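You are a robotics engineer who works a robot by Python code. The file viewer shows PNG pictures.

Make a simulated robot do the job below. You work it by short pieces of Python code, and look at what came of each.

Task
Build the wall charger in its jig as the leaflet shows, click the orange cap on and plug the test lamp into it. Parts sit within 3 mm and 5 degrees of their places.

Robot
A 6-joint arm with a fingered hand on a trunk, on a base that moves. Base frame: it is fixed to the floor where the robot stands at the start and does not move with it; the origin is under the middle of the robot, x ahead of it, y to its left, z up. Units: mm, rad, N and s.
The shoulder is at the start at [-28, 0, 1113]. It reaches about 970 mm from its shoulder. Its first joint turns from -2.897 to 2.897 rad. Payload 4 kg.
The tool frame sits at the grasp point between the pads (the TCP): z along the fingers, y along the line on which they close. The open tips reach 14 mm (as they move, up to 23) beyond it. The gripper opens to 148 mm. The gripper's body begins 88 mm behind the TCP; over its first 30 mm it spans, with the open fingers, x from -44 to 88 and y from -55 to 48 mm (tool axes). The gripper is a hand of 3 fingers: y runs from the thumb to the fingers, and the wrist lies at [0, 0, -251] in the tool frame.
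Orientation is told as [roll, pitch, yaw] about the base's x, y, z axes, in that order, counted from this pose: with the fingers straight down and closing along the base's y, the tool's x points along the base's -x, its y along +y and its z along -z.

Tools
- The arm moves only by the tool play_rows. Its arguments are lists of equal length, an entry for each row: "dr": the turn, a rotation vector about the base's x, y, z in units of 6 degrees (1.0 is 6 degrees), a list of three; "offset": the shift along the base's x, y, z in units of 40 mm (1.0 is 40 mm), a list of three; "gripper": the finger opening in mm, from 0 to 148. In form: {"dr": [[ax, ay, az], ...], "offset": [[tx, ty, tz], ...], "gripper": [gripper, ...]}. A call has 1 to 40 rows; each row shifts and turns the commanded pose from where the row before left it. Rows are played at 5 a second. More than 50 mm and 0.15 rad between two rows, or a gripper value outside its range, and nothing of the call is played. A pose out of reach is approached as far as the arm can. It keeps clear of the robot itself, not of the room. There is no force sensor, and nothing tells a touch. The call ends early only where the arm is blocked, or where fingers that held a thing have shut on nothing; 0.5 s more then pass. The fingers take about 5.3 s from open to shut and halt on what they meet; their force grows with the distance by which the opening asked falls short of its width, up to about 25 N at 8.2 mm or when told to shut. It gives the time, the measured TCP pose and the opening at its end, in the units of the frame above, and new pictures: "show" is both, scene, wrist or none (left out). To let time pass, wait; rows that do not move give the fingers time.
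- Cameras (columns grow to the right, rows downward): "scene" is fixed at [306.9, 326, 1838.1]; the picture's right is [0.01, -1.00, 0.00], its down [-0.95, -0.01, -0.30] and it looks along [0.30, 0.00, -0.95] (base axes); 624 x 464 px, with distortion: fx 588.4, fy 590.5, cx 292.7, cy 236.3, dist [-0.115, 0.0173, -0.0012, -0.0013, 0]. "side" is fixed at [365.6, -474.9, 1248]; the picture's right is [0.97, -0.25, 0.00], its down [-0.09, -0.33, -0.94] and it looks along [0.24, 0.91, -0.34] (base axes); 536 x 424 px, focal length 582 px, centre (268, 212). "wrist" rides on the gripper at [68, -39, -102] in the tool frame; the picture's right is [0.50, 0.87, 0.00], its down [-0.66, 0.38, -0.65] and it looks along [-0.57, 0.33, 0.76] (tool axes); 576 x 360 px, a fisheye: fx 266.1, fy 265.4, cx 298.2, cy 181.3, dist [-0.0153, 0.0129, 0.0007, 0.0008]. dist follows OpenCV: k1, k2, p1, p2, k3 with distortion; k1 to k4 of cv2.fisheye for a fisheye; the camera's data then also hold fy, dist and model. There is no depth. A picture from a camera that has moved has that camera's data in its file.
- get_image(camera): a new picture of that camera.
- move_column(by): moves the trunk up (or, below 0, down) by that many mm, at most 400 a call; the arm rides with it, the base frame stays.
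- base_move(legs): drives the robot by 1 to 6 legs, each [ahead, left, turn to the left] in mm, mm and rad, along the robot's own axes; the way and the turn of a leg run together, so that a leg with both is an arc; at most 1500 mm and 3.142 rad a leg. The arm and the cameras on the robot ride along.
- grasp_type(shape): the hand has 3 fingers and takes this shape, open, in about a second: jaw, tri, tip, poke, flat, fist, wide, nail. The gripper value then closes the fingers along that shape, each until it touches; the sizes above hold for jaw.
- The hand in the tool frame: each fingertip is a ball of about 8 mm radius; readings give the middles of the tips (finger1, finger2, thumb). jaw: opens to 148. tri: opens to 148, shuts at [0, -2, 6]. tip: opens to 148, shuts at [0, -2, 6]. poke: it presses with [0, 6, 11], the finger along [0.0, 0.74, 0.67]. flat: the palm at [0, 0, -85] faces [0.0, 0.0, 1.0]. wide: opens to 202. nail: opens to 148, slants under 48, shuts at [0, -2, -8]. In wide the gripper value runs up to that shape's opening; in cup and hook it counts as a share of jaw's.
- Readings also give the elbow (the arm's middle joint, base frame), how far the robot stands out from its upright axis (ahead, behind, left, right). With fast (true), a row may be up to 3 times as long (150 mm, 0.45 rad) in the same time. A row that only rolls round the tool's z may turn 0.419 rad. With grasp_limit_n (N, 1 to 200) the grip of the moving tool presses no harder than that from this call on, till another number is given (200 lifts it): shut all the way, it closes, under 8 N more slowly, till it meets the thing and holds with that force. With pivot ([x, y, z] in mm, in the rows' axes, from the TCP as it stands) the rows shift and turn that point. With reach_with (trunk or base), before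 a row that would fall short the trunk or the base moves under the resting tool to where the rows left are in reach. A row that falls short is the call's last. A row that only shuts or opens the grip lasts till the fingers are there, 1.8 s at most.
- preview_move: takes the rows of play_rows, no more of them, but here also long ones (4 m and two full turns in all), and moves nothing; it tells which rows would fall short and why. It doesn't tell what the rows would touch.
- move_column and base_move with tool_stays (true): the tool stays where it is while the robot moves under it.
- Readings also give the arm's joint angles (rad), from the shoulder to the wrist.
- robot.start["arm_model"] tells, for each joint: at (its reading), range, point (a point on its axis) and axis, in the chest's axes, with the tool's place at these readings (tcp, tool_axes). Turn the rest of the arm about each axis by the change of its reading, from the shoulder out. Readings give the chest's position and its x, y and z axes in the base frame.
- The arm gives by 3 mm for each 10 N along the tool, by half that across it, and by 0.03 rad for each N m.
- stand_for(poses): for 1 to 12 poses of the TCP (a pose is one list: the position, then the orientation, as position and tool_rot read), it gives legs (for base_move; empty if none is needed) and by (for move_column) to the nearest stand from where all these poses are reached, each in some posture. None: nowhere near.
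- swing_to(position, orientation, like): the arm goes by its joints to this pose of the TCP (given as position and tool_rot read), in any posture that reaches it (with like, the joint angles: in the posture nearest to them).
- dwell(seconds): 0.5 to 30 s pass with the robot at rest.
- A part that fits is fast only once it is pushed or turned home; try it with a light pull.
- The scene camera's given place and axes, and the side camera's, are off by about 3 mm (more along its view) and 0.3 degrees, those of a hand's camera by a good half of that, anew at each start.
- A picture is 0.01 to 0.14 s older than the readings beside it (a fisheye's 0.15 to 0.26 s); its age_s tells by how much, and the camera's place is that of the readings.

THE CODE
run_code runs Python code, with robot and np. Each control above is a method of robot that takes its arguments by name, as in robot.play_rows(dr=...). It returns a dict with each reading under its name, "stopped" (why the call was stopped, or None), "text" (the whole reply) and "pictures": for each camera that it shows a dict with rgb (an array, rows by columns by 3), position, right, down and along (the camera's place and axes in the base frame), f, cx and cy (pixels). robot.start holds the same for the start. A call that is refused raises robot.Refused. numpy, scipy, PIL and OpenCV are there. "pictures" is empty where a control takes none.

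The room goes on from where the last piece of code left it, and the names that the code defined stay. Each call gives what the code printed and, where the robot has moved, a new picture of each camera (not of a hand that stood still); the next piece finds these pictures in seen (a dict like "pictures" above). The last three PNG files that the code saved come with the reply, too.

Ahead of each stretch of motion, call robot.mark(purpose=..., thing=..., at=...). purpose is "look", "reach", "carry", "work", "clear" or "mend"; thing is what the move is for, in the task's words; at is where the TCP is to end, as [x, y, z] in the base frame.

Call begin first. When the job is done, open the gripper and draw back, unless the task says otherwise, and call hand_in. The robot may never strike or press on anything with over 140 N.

Request:
begin()

```text
The code runs in /workdir/runs/start0.
time: 0.0
position: [389.0, 143.1, 1118.6]
tool_rot: [0.001, 0.0, 0.0]
finger_gap: 147.9
shape: jaw
fingertips: [[71.2, 41.1, 5.8], [-70.8, 40.6, 5.8], [0.6, -82.0, 5.9]]
joint angles: [-0.363, 0.056, 0.0, 1.794, -0.056, 1.155, -1.189]
elbow: [80.1, 21.3, 1470.5]
trunk travel left (down, up): [-263.0, 54.0]
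robot x, y, heading: [-0.6, -3.2, -0.004]
stands out: [471.0, 286.0, 336.0, 260.0]
chest position: [-56.9, -0.4, 1116.5]
chest axes: [[0.9896, 0.0, -0.1436], [0.0, 1.0, 0.0], [0.1436, 0.0, 0.9896]]
at 0 s; pictures: scene, wrist, side
```

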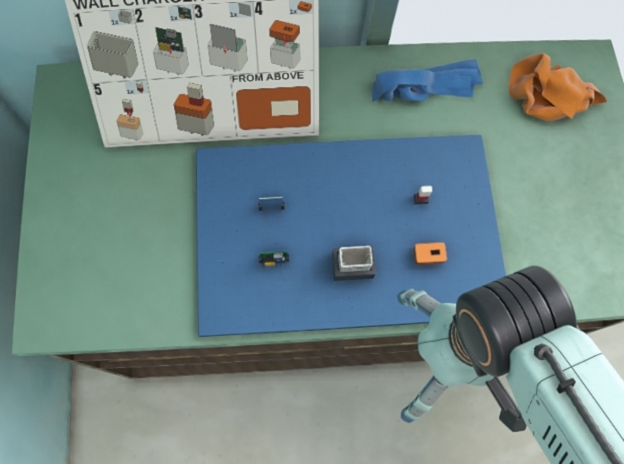

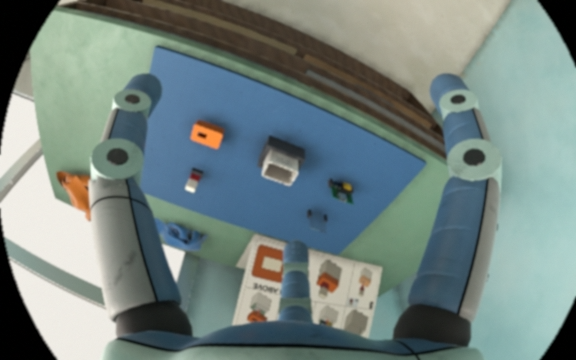

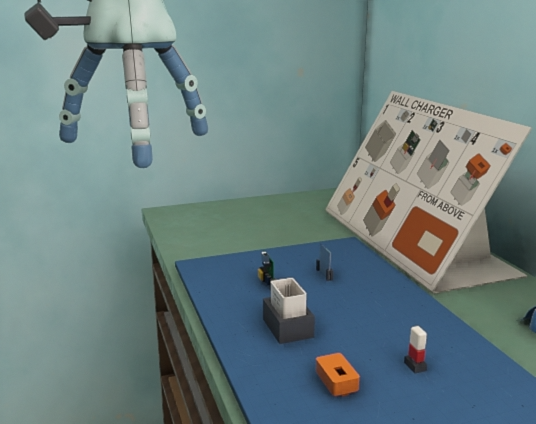

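```python
from PIL import Image
import cv2
print(robot.start.keys())
P=robot.start['pictures']
for k,v in P.items(): print(k,{a:b for a,b in v.items() if a!='rgb'})
def crop(im,box,s,name):
    if isinstance(im,dict): im=im['rgb']
    I=Image.fromarray(np.asarray(im).astype(np.uint8)).crop(box)
    I=I.resize((int(I.width*s),int(I.height*s)),Image.BICUBIC); I.save(name)
crop(P['scene'],(60,0,330,155),5,'a.png')
crop(P['scene'],(240,170,460,295),6,'b.png')
crop(P['side'],(240,230,450,410),6,'c.png')
print(robot.start['arm_model'])
```

```text
dict_keys(['stopped', 'text', 'time', 'position', 'tool_rot', 'finger_gap', 'shape', 'fingertips', 'joint angles', 'elbow', 'trunk travel left (down, up)', 'robot x, y, heading', 'stands out', 'chest position', 'chest axes', 'pictures', 'arm_model'])
scene {'position': array([ 306.9,  326. , 1838.1]), 'right': array([ 0.0145, -0.9999,  0.    ]), 'down': array([-0.9544, -0.0138, -0.2982]), 'along': array([ 0.2981,  0.0043, -0.9545]), 'f': 588.4, 'cx': 292.7, 'cy': 236.3, 'fy': 590.5, 'dist': array([-0.115 ,  0.0173, -0.0012, -0.0013,  0.    ]), 'model': 'radial', 'age_s': 0.072}
wrist {'position': array([ 319.9,  102.7, 1217.6]), 'right': array([-4.978e-01,  8.673e-01, -2.000e-04]), 'down': array([0.6563, 0.3769, 0.6535]), 'along': array([ 0.5669,  0.3252, -0.7569]), 'f': 266.1, 'cx': 298.2, 'cy': 181.3, 'fy': 265.4, 'dist': array([-0.0153,  0.0129,  0.0007,  0.0008]), 'model': 'fisheye', 'age_s': 0.209}
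side {'position': array([ 365.6, -474.9, 1248. ]), 'right': array([ 0.967 , -0.2549,  0.    ]), 'down': array([-0.0861, -0.3266, -0.9412]), 'along': array([ 0.2399,  0.9101, -0.3378]), 'f': 582.5, 'cx': 268.0, 'cy': 212.0, 'age_s': 0.066}
{'at': [-0.36285, 0.0562, 0.0, 1.79507, -0.05585, 1.15576, -1.18874], 'range': [[-2.86234, 2.86234], [-1.46608, 2.05949], [0.0, 0.0], [0.03491, 2.56563], [-2.86234, 2.86234], [-2.00713, 2.00713], [-3.00197, 3.00197]], 'point': [[30.0, 0.0, -167.5], [30.0, 0.0, 0.0], [35.9, 2.2, 112.1], [85.2, 21.0, 371.7], [194.4, 62.4, 377.6], [405.5, 142.6, 312.5], [415.6, 142.6, 243.3]], 'axis': [[0.0, 0.0, -1.0], [-0.355, 0.9349, 0.0], [0.0, 0.0, 0.0], [-0.355, 0.9349, 0.0], [0.8983, 0.3411, -0.2768], [-0.3689, 0.9279, -0.0536], [0.1439, 0.0, -0.9896]], 'slides': [False, False, False, False, False, False, False], 'tcp': [441.6, 142.6, 64.5], 'tool_axes': [[-0.9896, 0.0001, -0.1439], [0.0001, 1.0, 0.0], [0.1439, 0.0, -0.9896]]}
at 0 s; pictures: a.png, b.png, c.png
```

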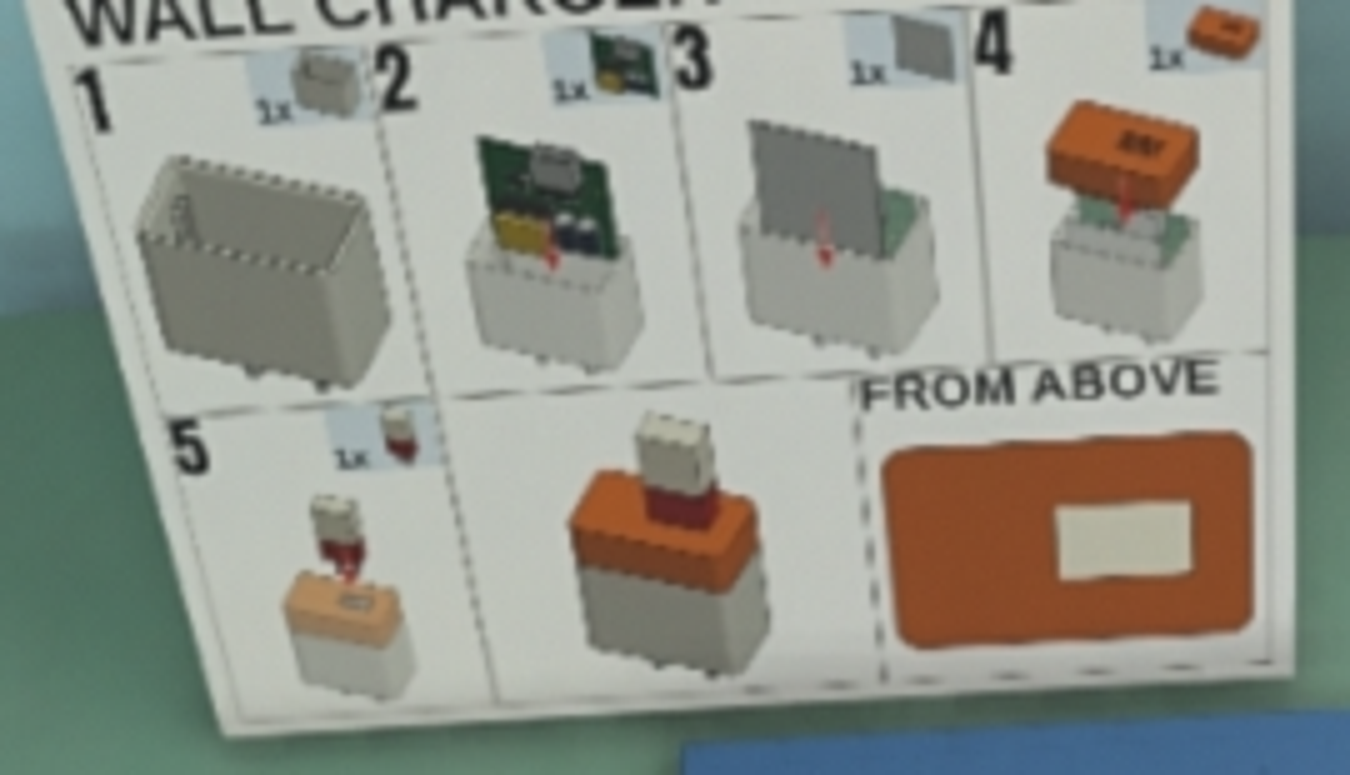

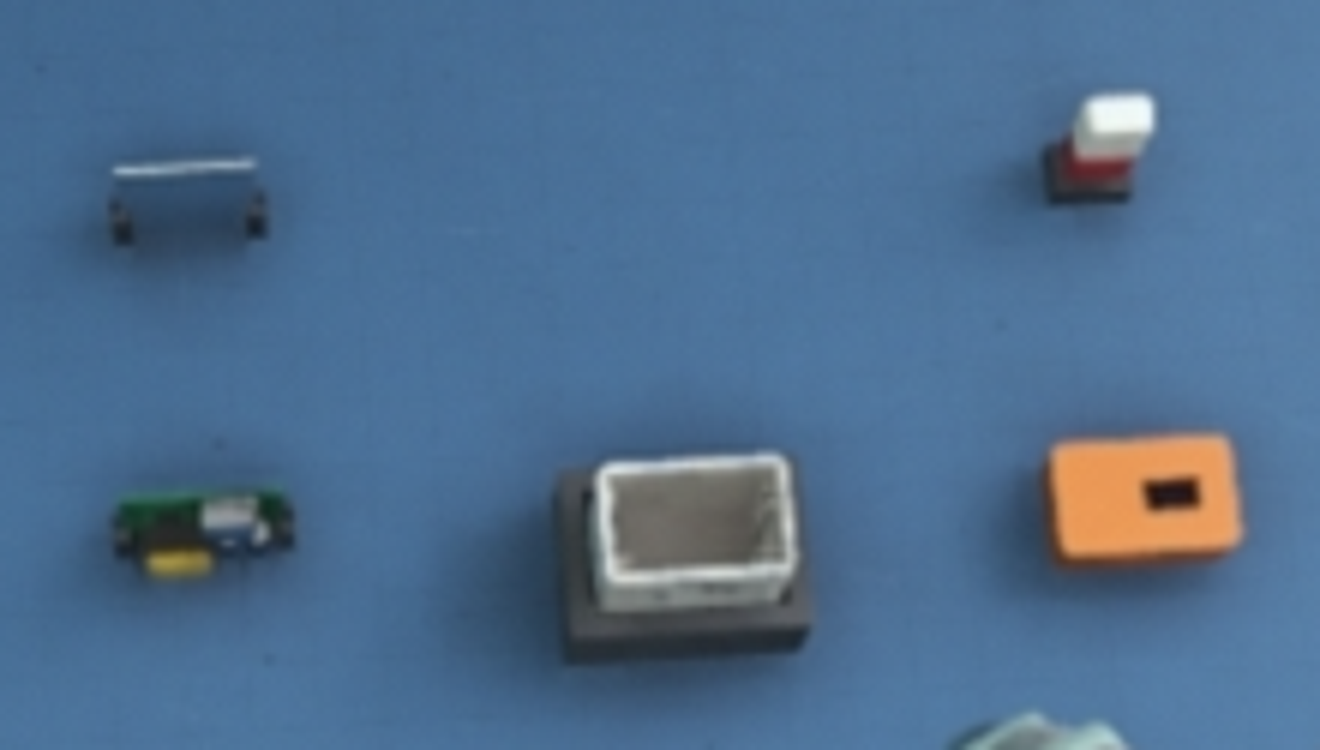

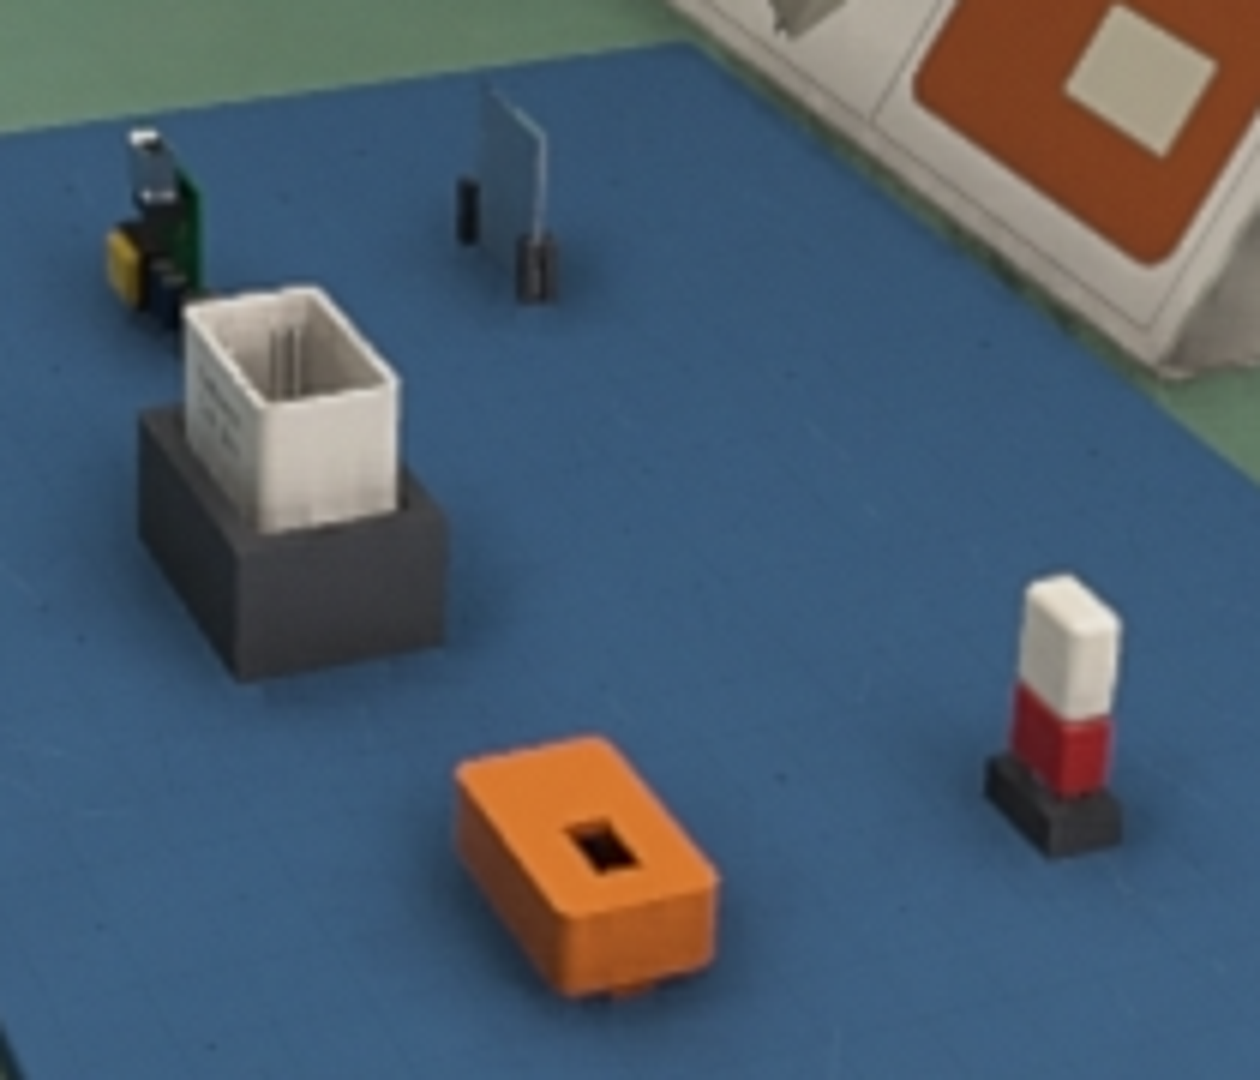

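```python
def avg(cam,n=8):
    L=[]
    for i in range(n):
        r=robot.get_image(camera=cam); p=r['pictures'][cam]; L.append(p['rgb'].astype(float))
    p=dict(p); print(cam,np.std(L,axis=0).mean(), r['time']); p['rgb']=np.mean(L,axis=0); return p
S0=avg('scene');D0=avg('side');W0=avg('wrist')
def crop(im,box,s,name,gam=1.0):
    if isinstance(im,dict): im=im['rgb']
    x0,y0,x1,y1=box
    a=np.asarray(im,dtype=np.float32)[y0:y1,x0:x1]
    a=cv2.resize(a,None,fx=s,fy=s,interpolation=cv2.INTER_LANCZOS4)
    a=255*(np.clip(a,0,255)/255)**gam
    Image.fromarray(a.astype(np.uint8)).save(name)
crop(S0,(75,0,205,90),10,'a.png')
crop(S0,(190,0,320,90),10,'b.png')
crop(D0,(320,85,536,295),6,'c.png')
```

```text
Traceback (most recent call last):
  File "code2", line 7, in <module>
    S0=avg('scene');D0=avg('side');W0=avg('wrist')
  File "code2", line 6, in avg
    p=dict(p); print(cam,np.std(L,axis=0).mean(), r['time']); p['rgb']=np.mean(L,axis=0); return p
                                                  ~^^^^^^^^
KeyError: 'time'
at 0 s; pictures: none, as the robot has not moved
```

```python
def avg(cam,n=8):
    L=[]
    for i in range(n):
        r=robot.get_image(camera=cam); p=r['pictures'][cam]; L.append(p['rgb'].astype(float))
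    p=dict(p); print(cam,np.std(L,axis=0).mean()); p['rgb']=np.mean(L,axis=0); return p
S0=avg('scene');D0=avg('side');W0=avg('wrist')
def crop(im,box,s,name,gam=1.0):
    if isinstance(im,dict): im=im['rgb']
    x0,y0,x1,y1=box
    a=np.asarray(im,dtype=np.float32)[y0:y1,x0:x1]
    a=cv2.resize(a,None,fx=s,fy=s,interpolation=cv2.INTER_LANCZOS4)
    a=255*(np.clip(a,0,255)/255)**gam
    Image.fromarray(a.astype(np.uint8)).save(name)
crop(S0,(75,0,205,90),10,'a.png')
crop(S0,(190,0,320,90),10,'b.png')
crop(D0,(320,85,536,295),6,'c.png')
```

```text
scene 0.6904579016403325
side 0.6909800613763742
wrist 4.447641743308763
at 0 s; pictures: a.png, b.png, c.png
```

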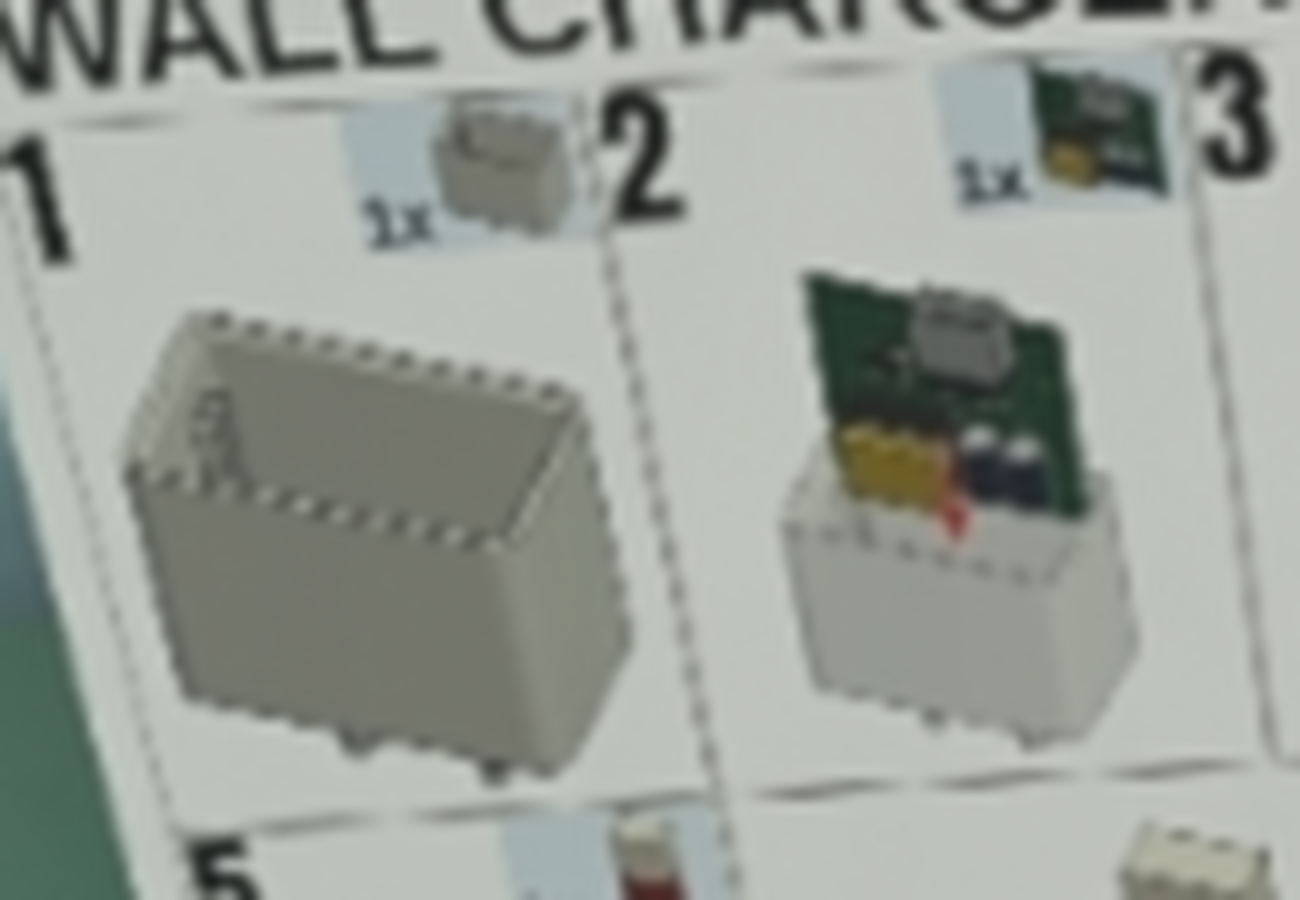

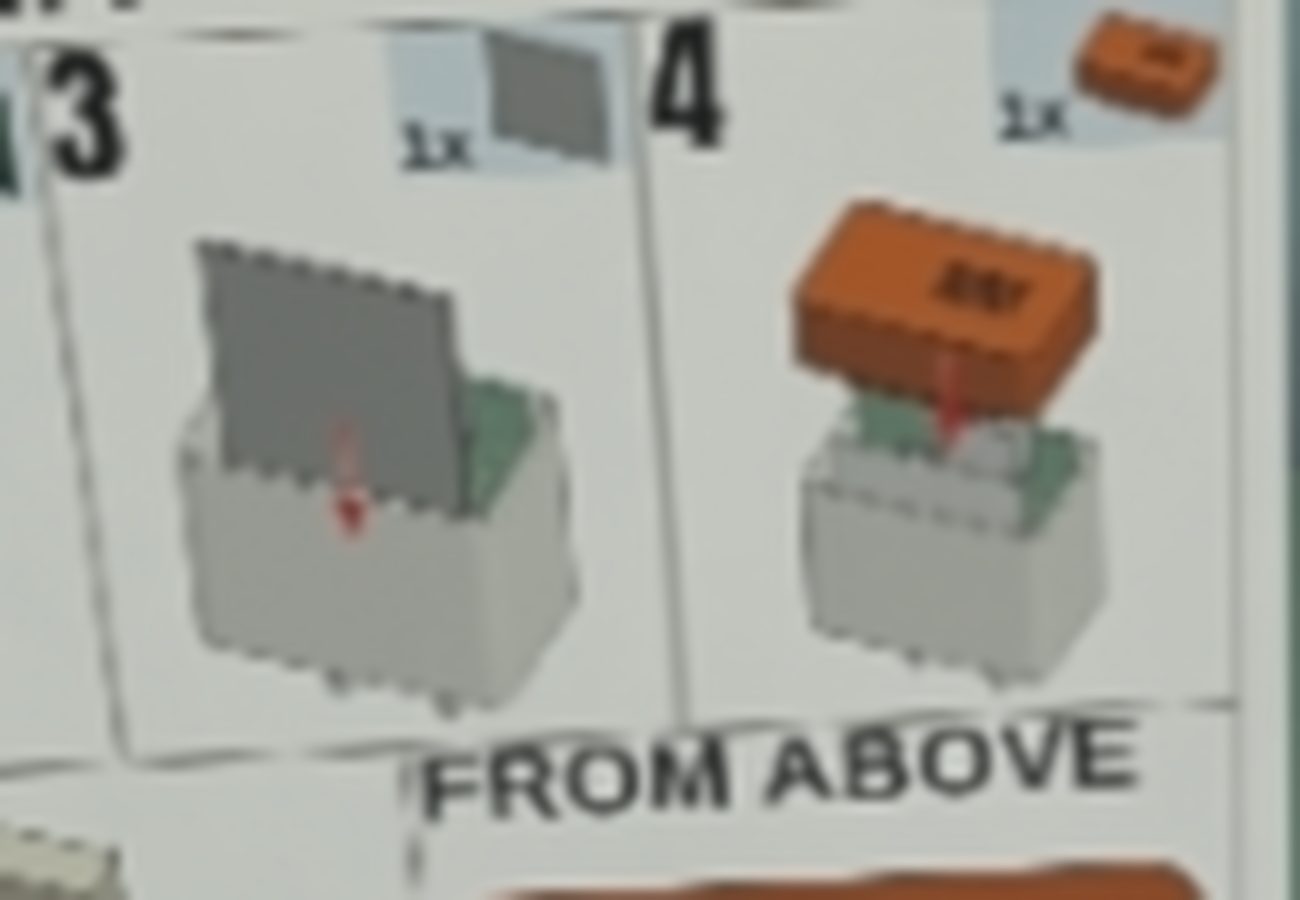

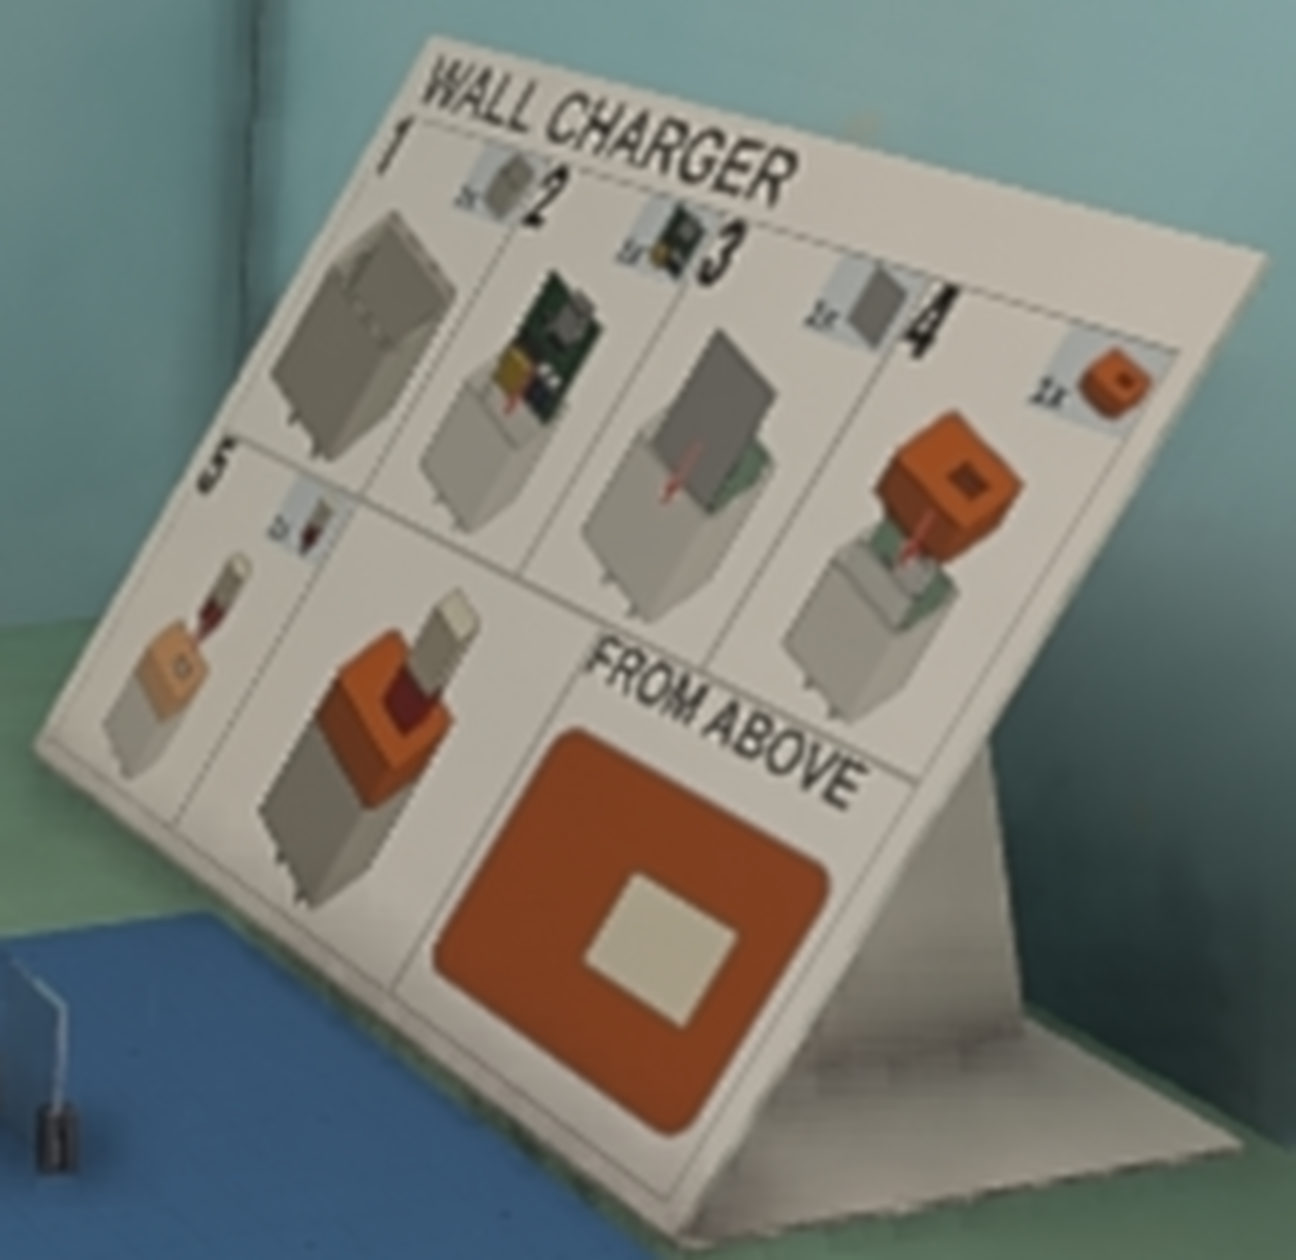

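```python
crop(S0,(325,238,385,288),20,'a.png')
crop(D0,(255,270,325,350),16,'b.png')
crop(W0,(250,130,315,195),16,'c.png')
```

```text
at 0 s; pictures: a.png, b.png, c.png
```

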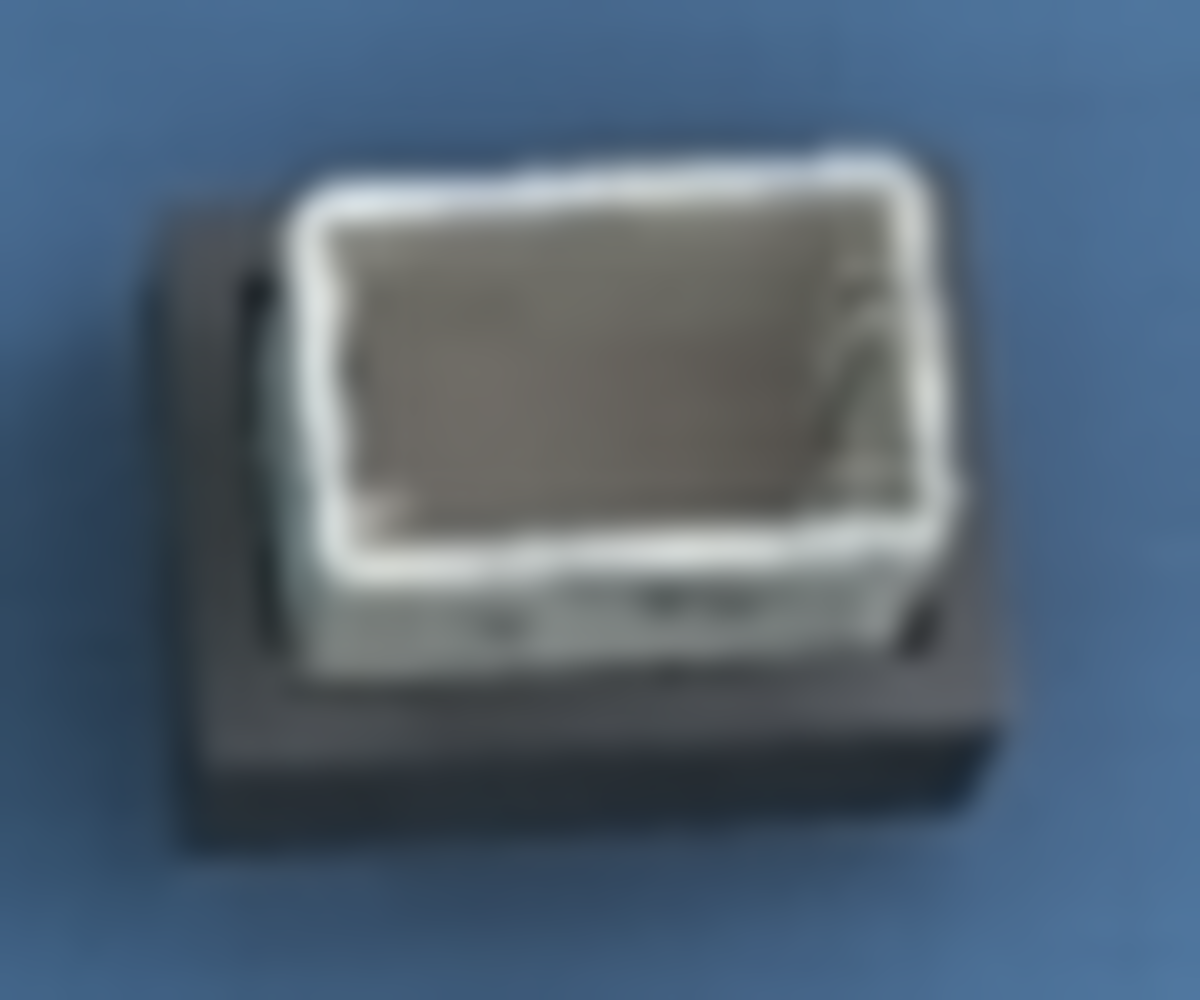

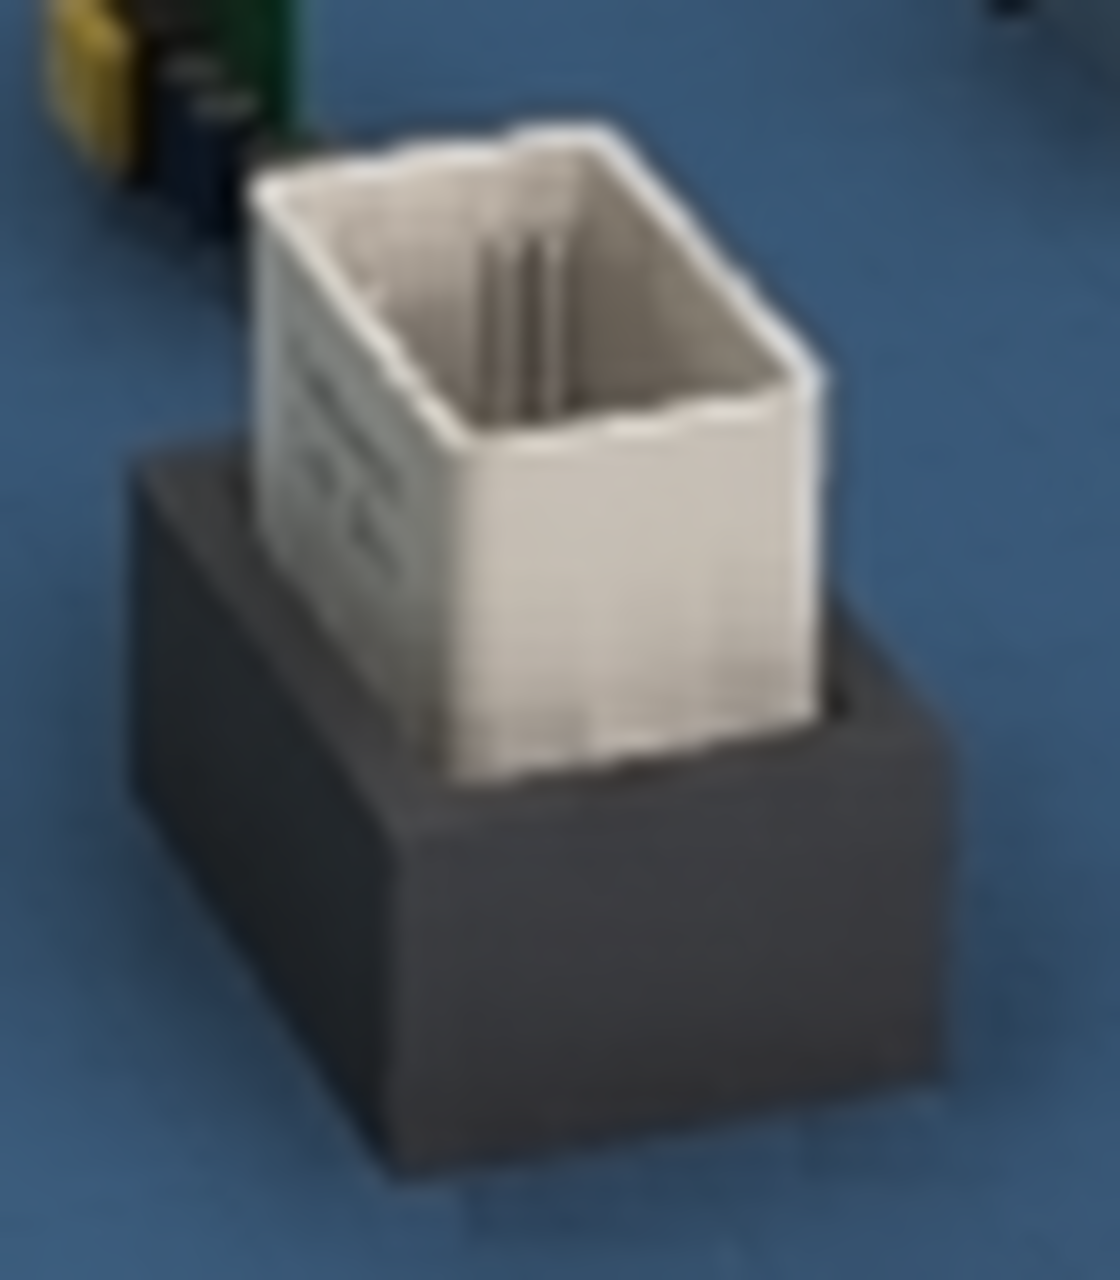

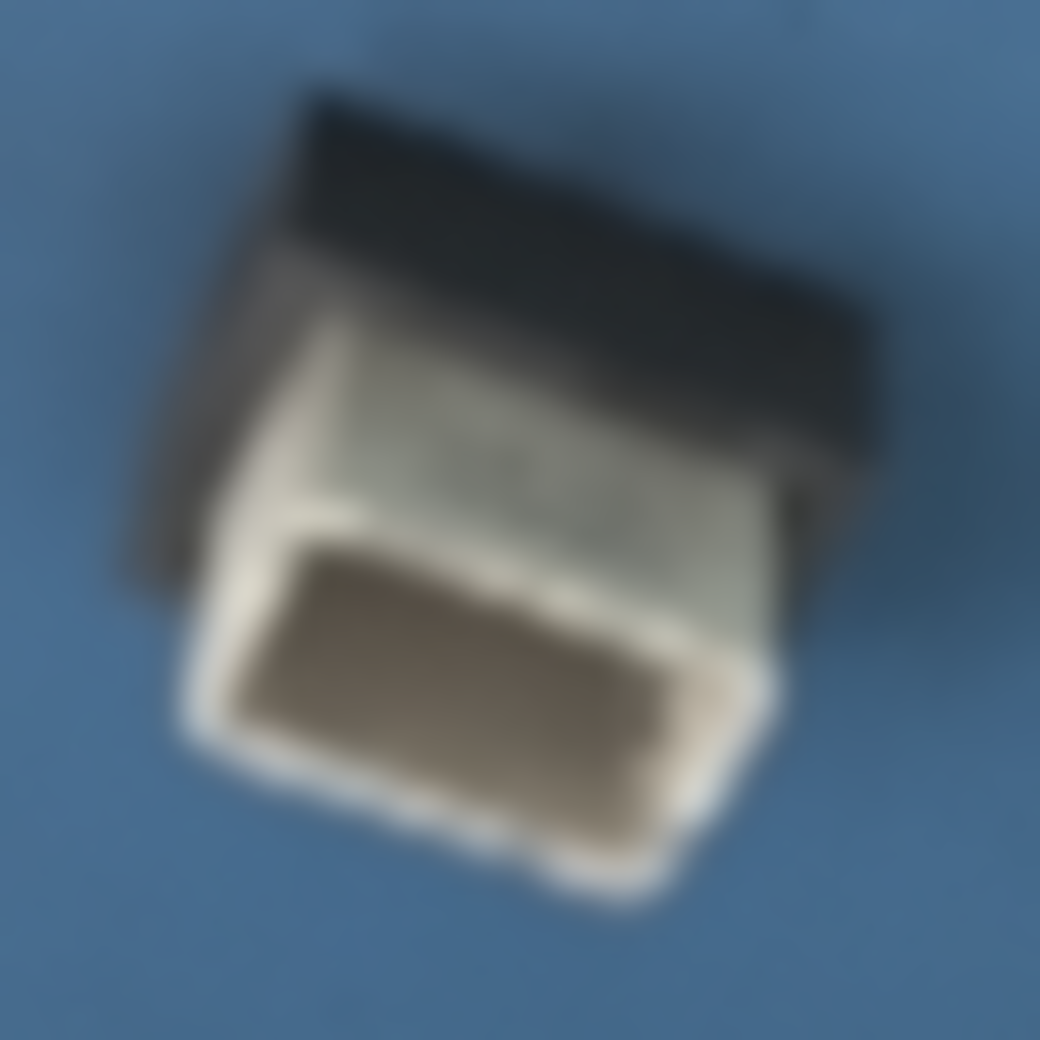

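```python
crop(S0,(248,188,298,278),14,'a.png',0.7)
crop(D0,(250,238,340,292),16,'b.png',0.7)
crop(W0,(298,172,362,238),16,'c.png',0.7)
```

```text
at 0 s; pictures: a.png, b.png, c.png
```

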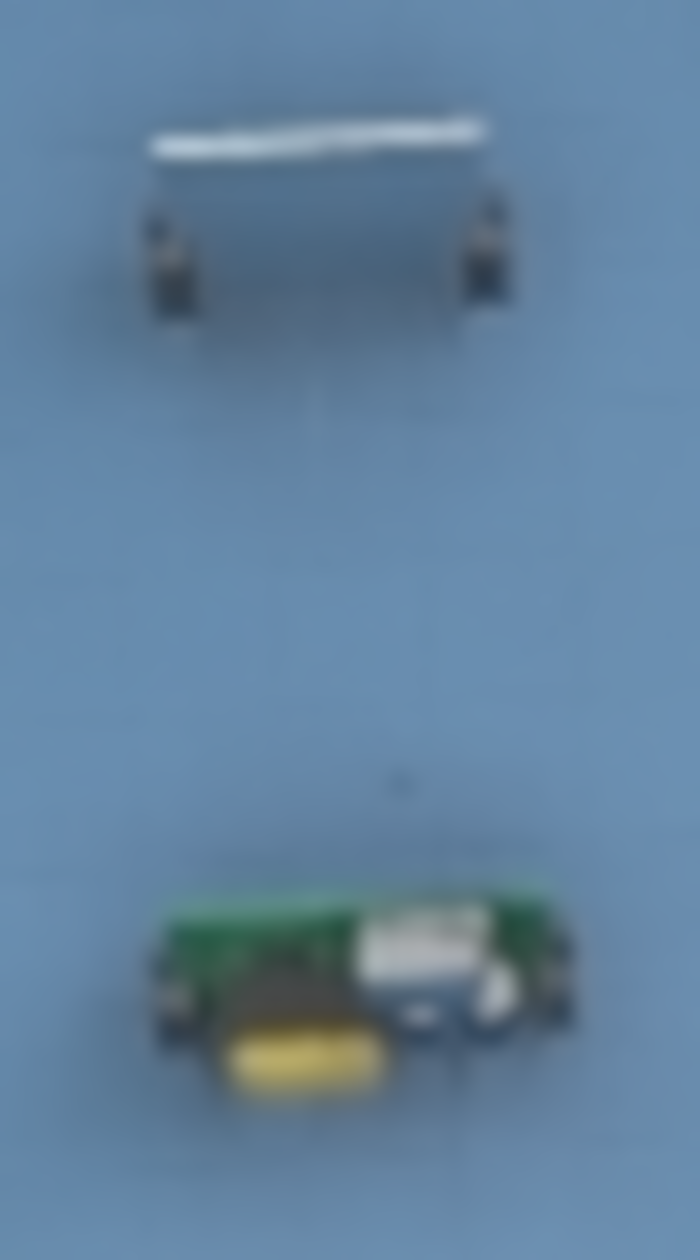

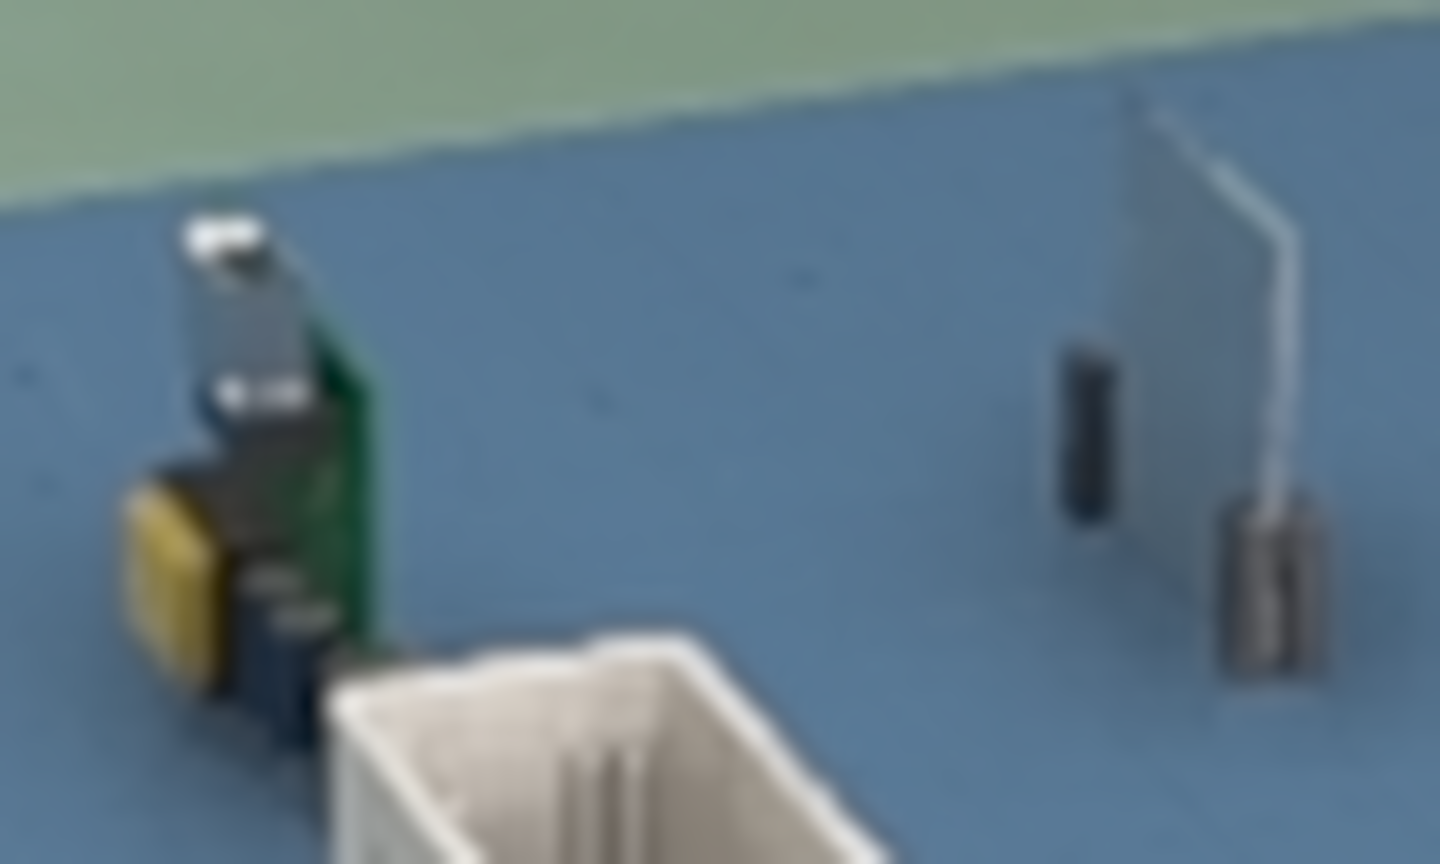

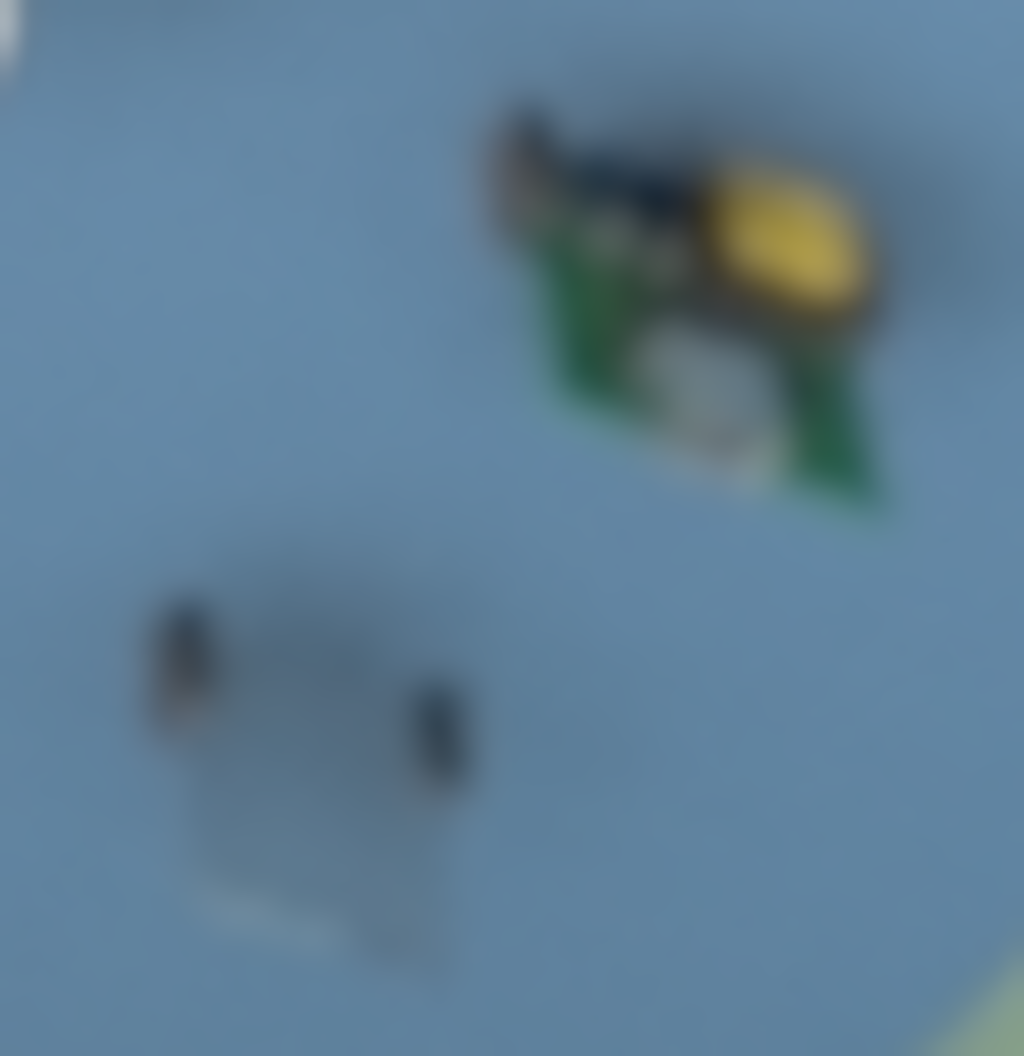

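```python
crop(S0,(405,180,455,270),14,'a.png',0.8)
crop(D0,(310,320,435,402),12,'b.png',0.8)
crop(W0,(175,112,235,200),14,'c.png',0.8)
```

```text
at 0 s; pictures: a.png, b.png, c.png
```

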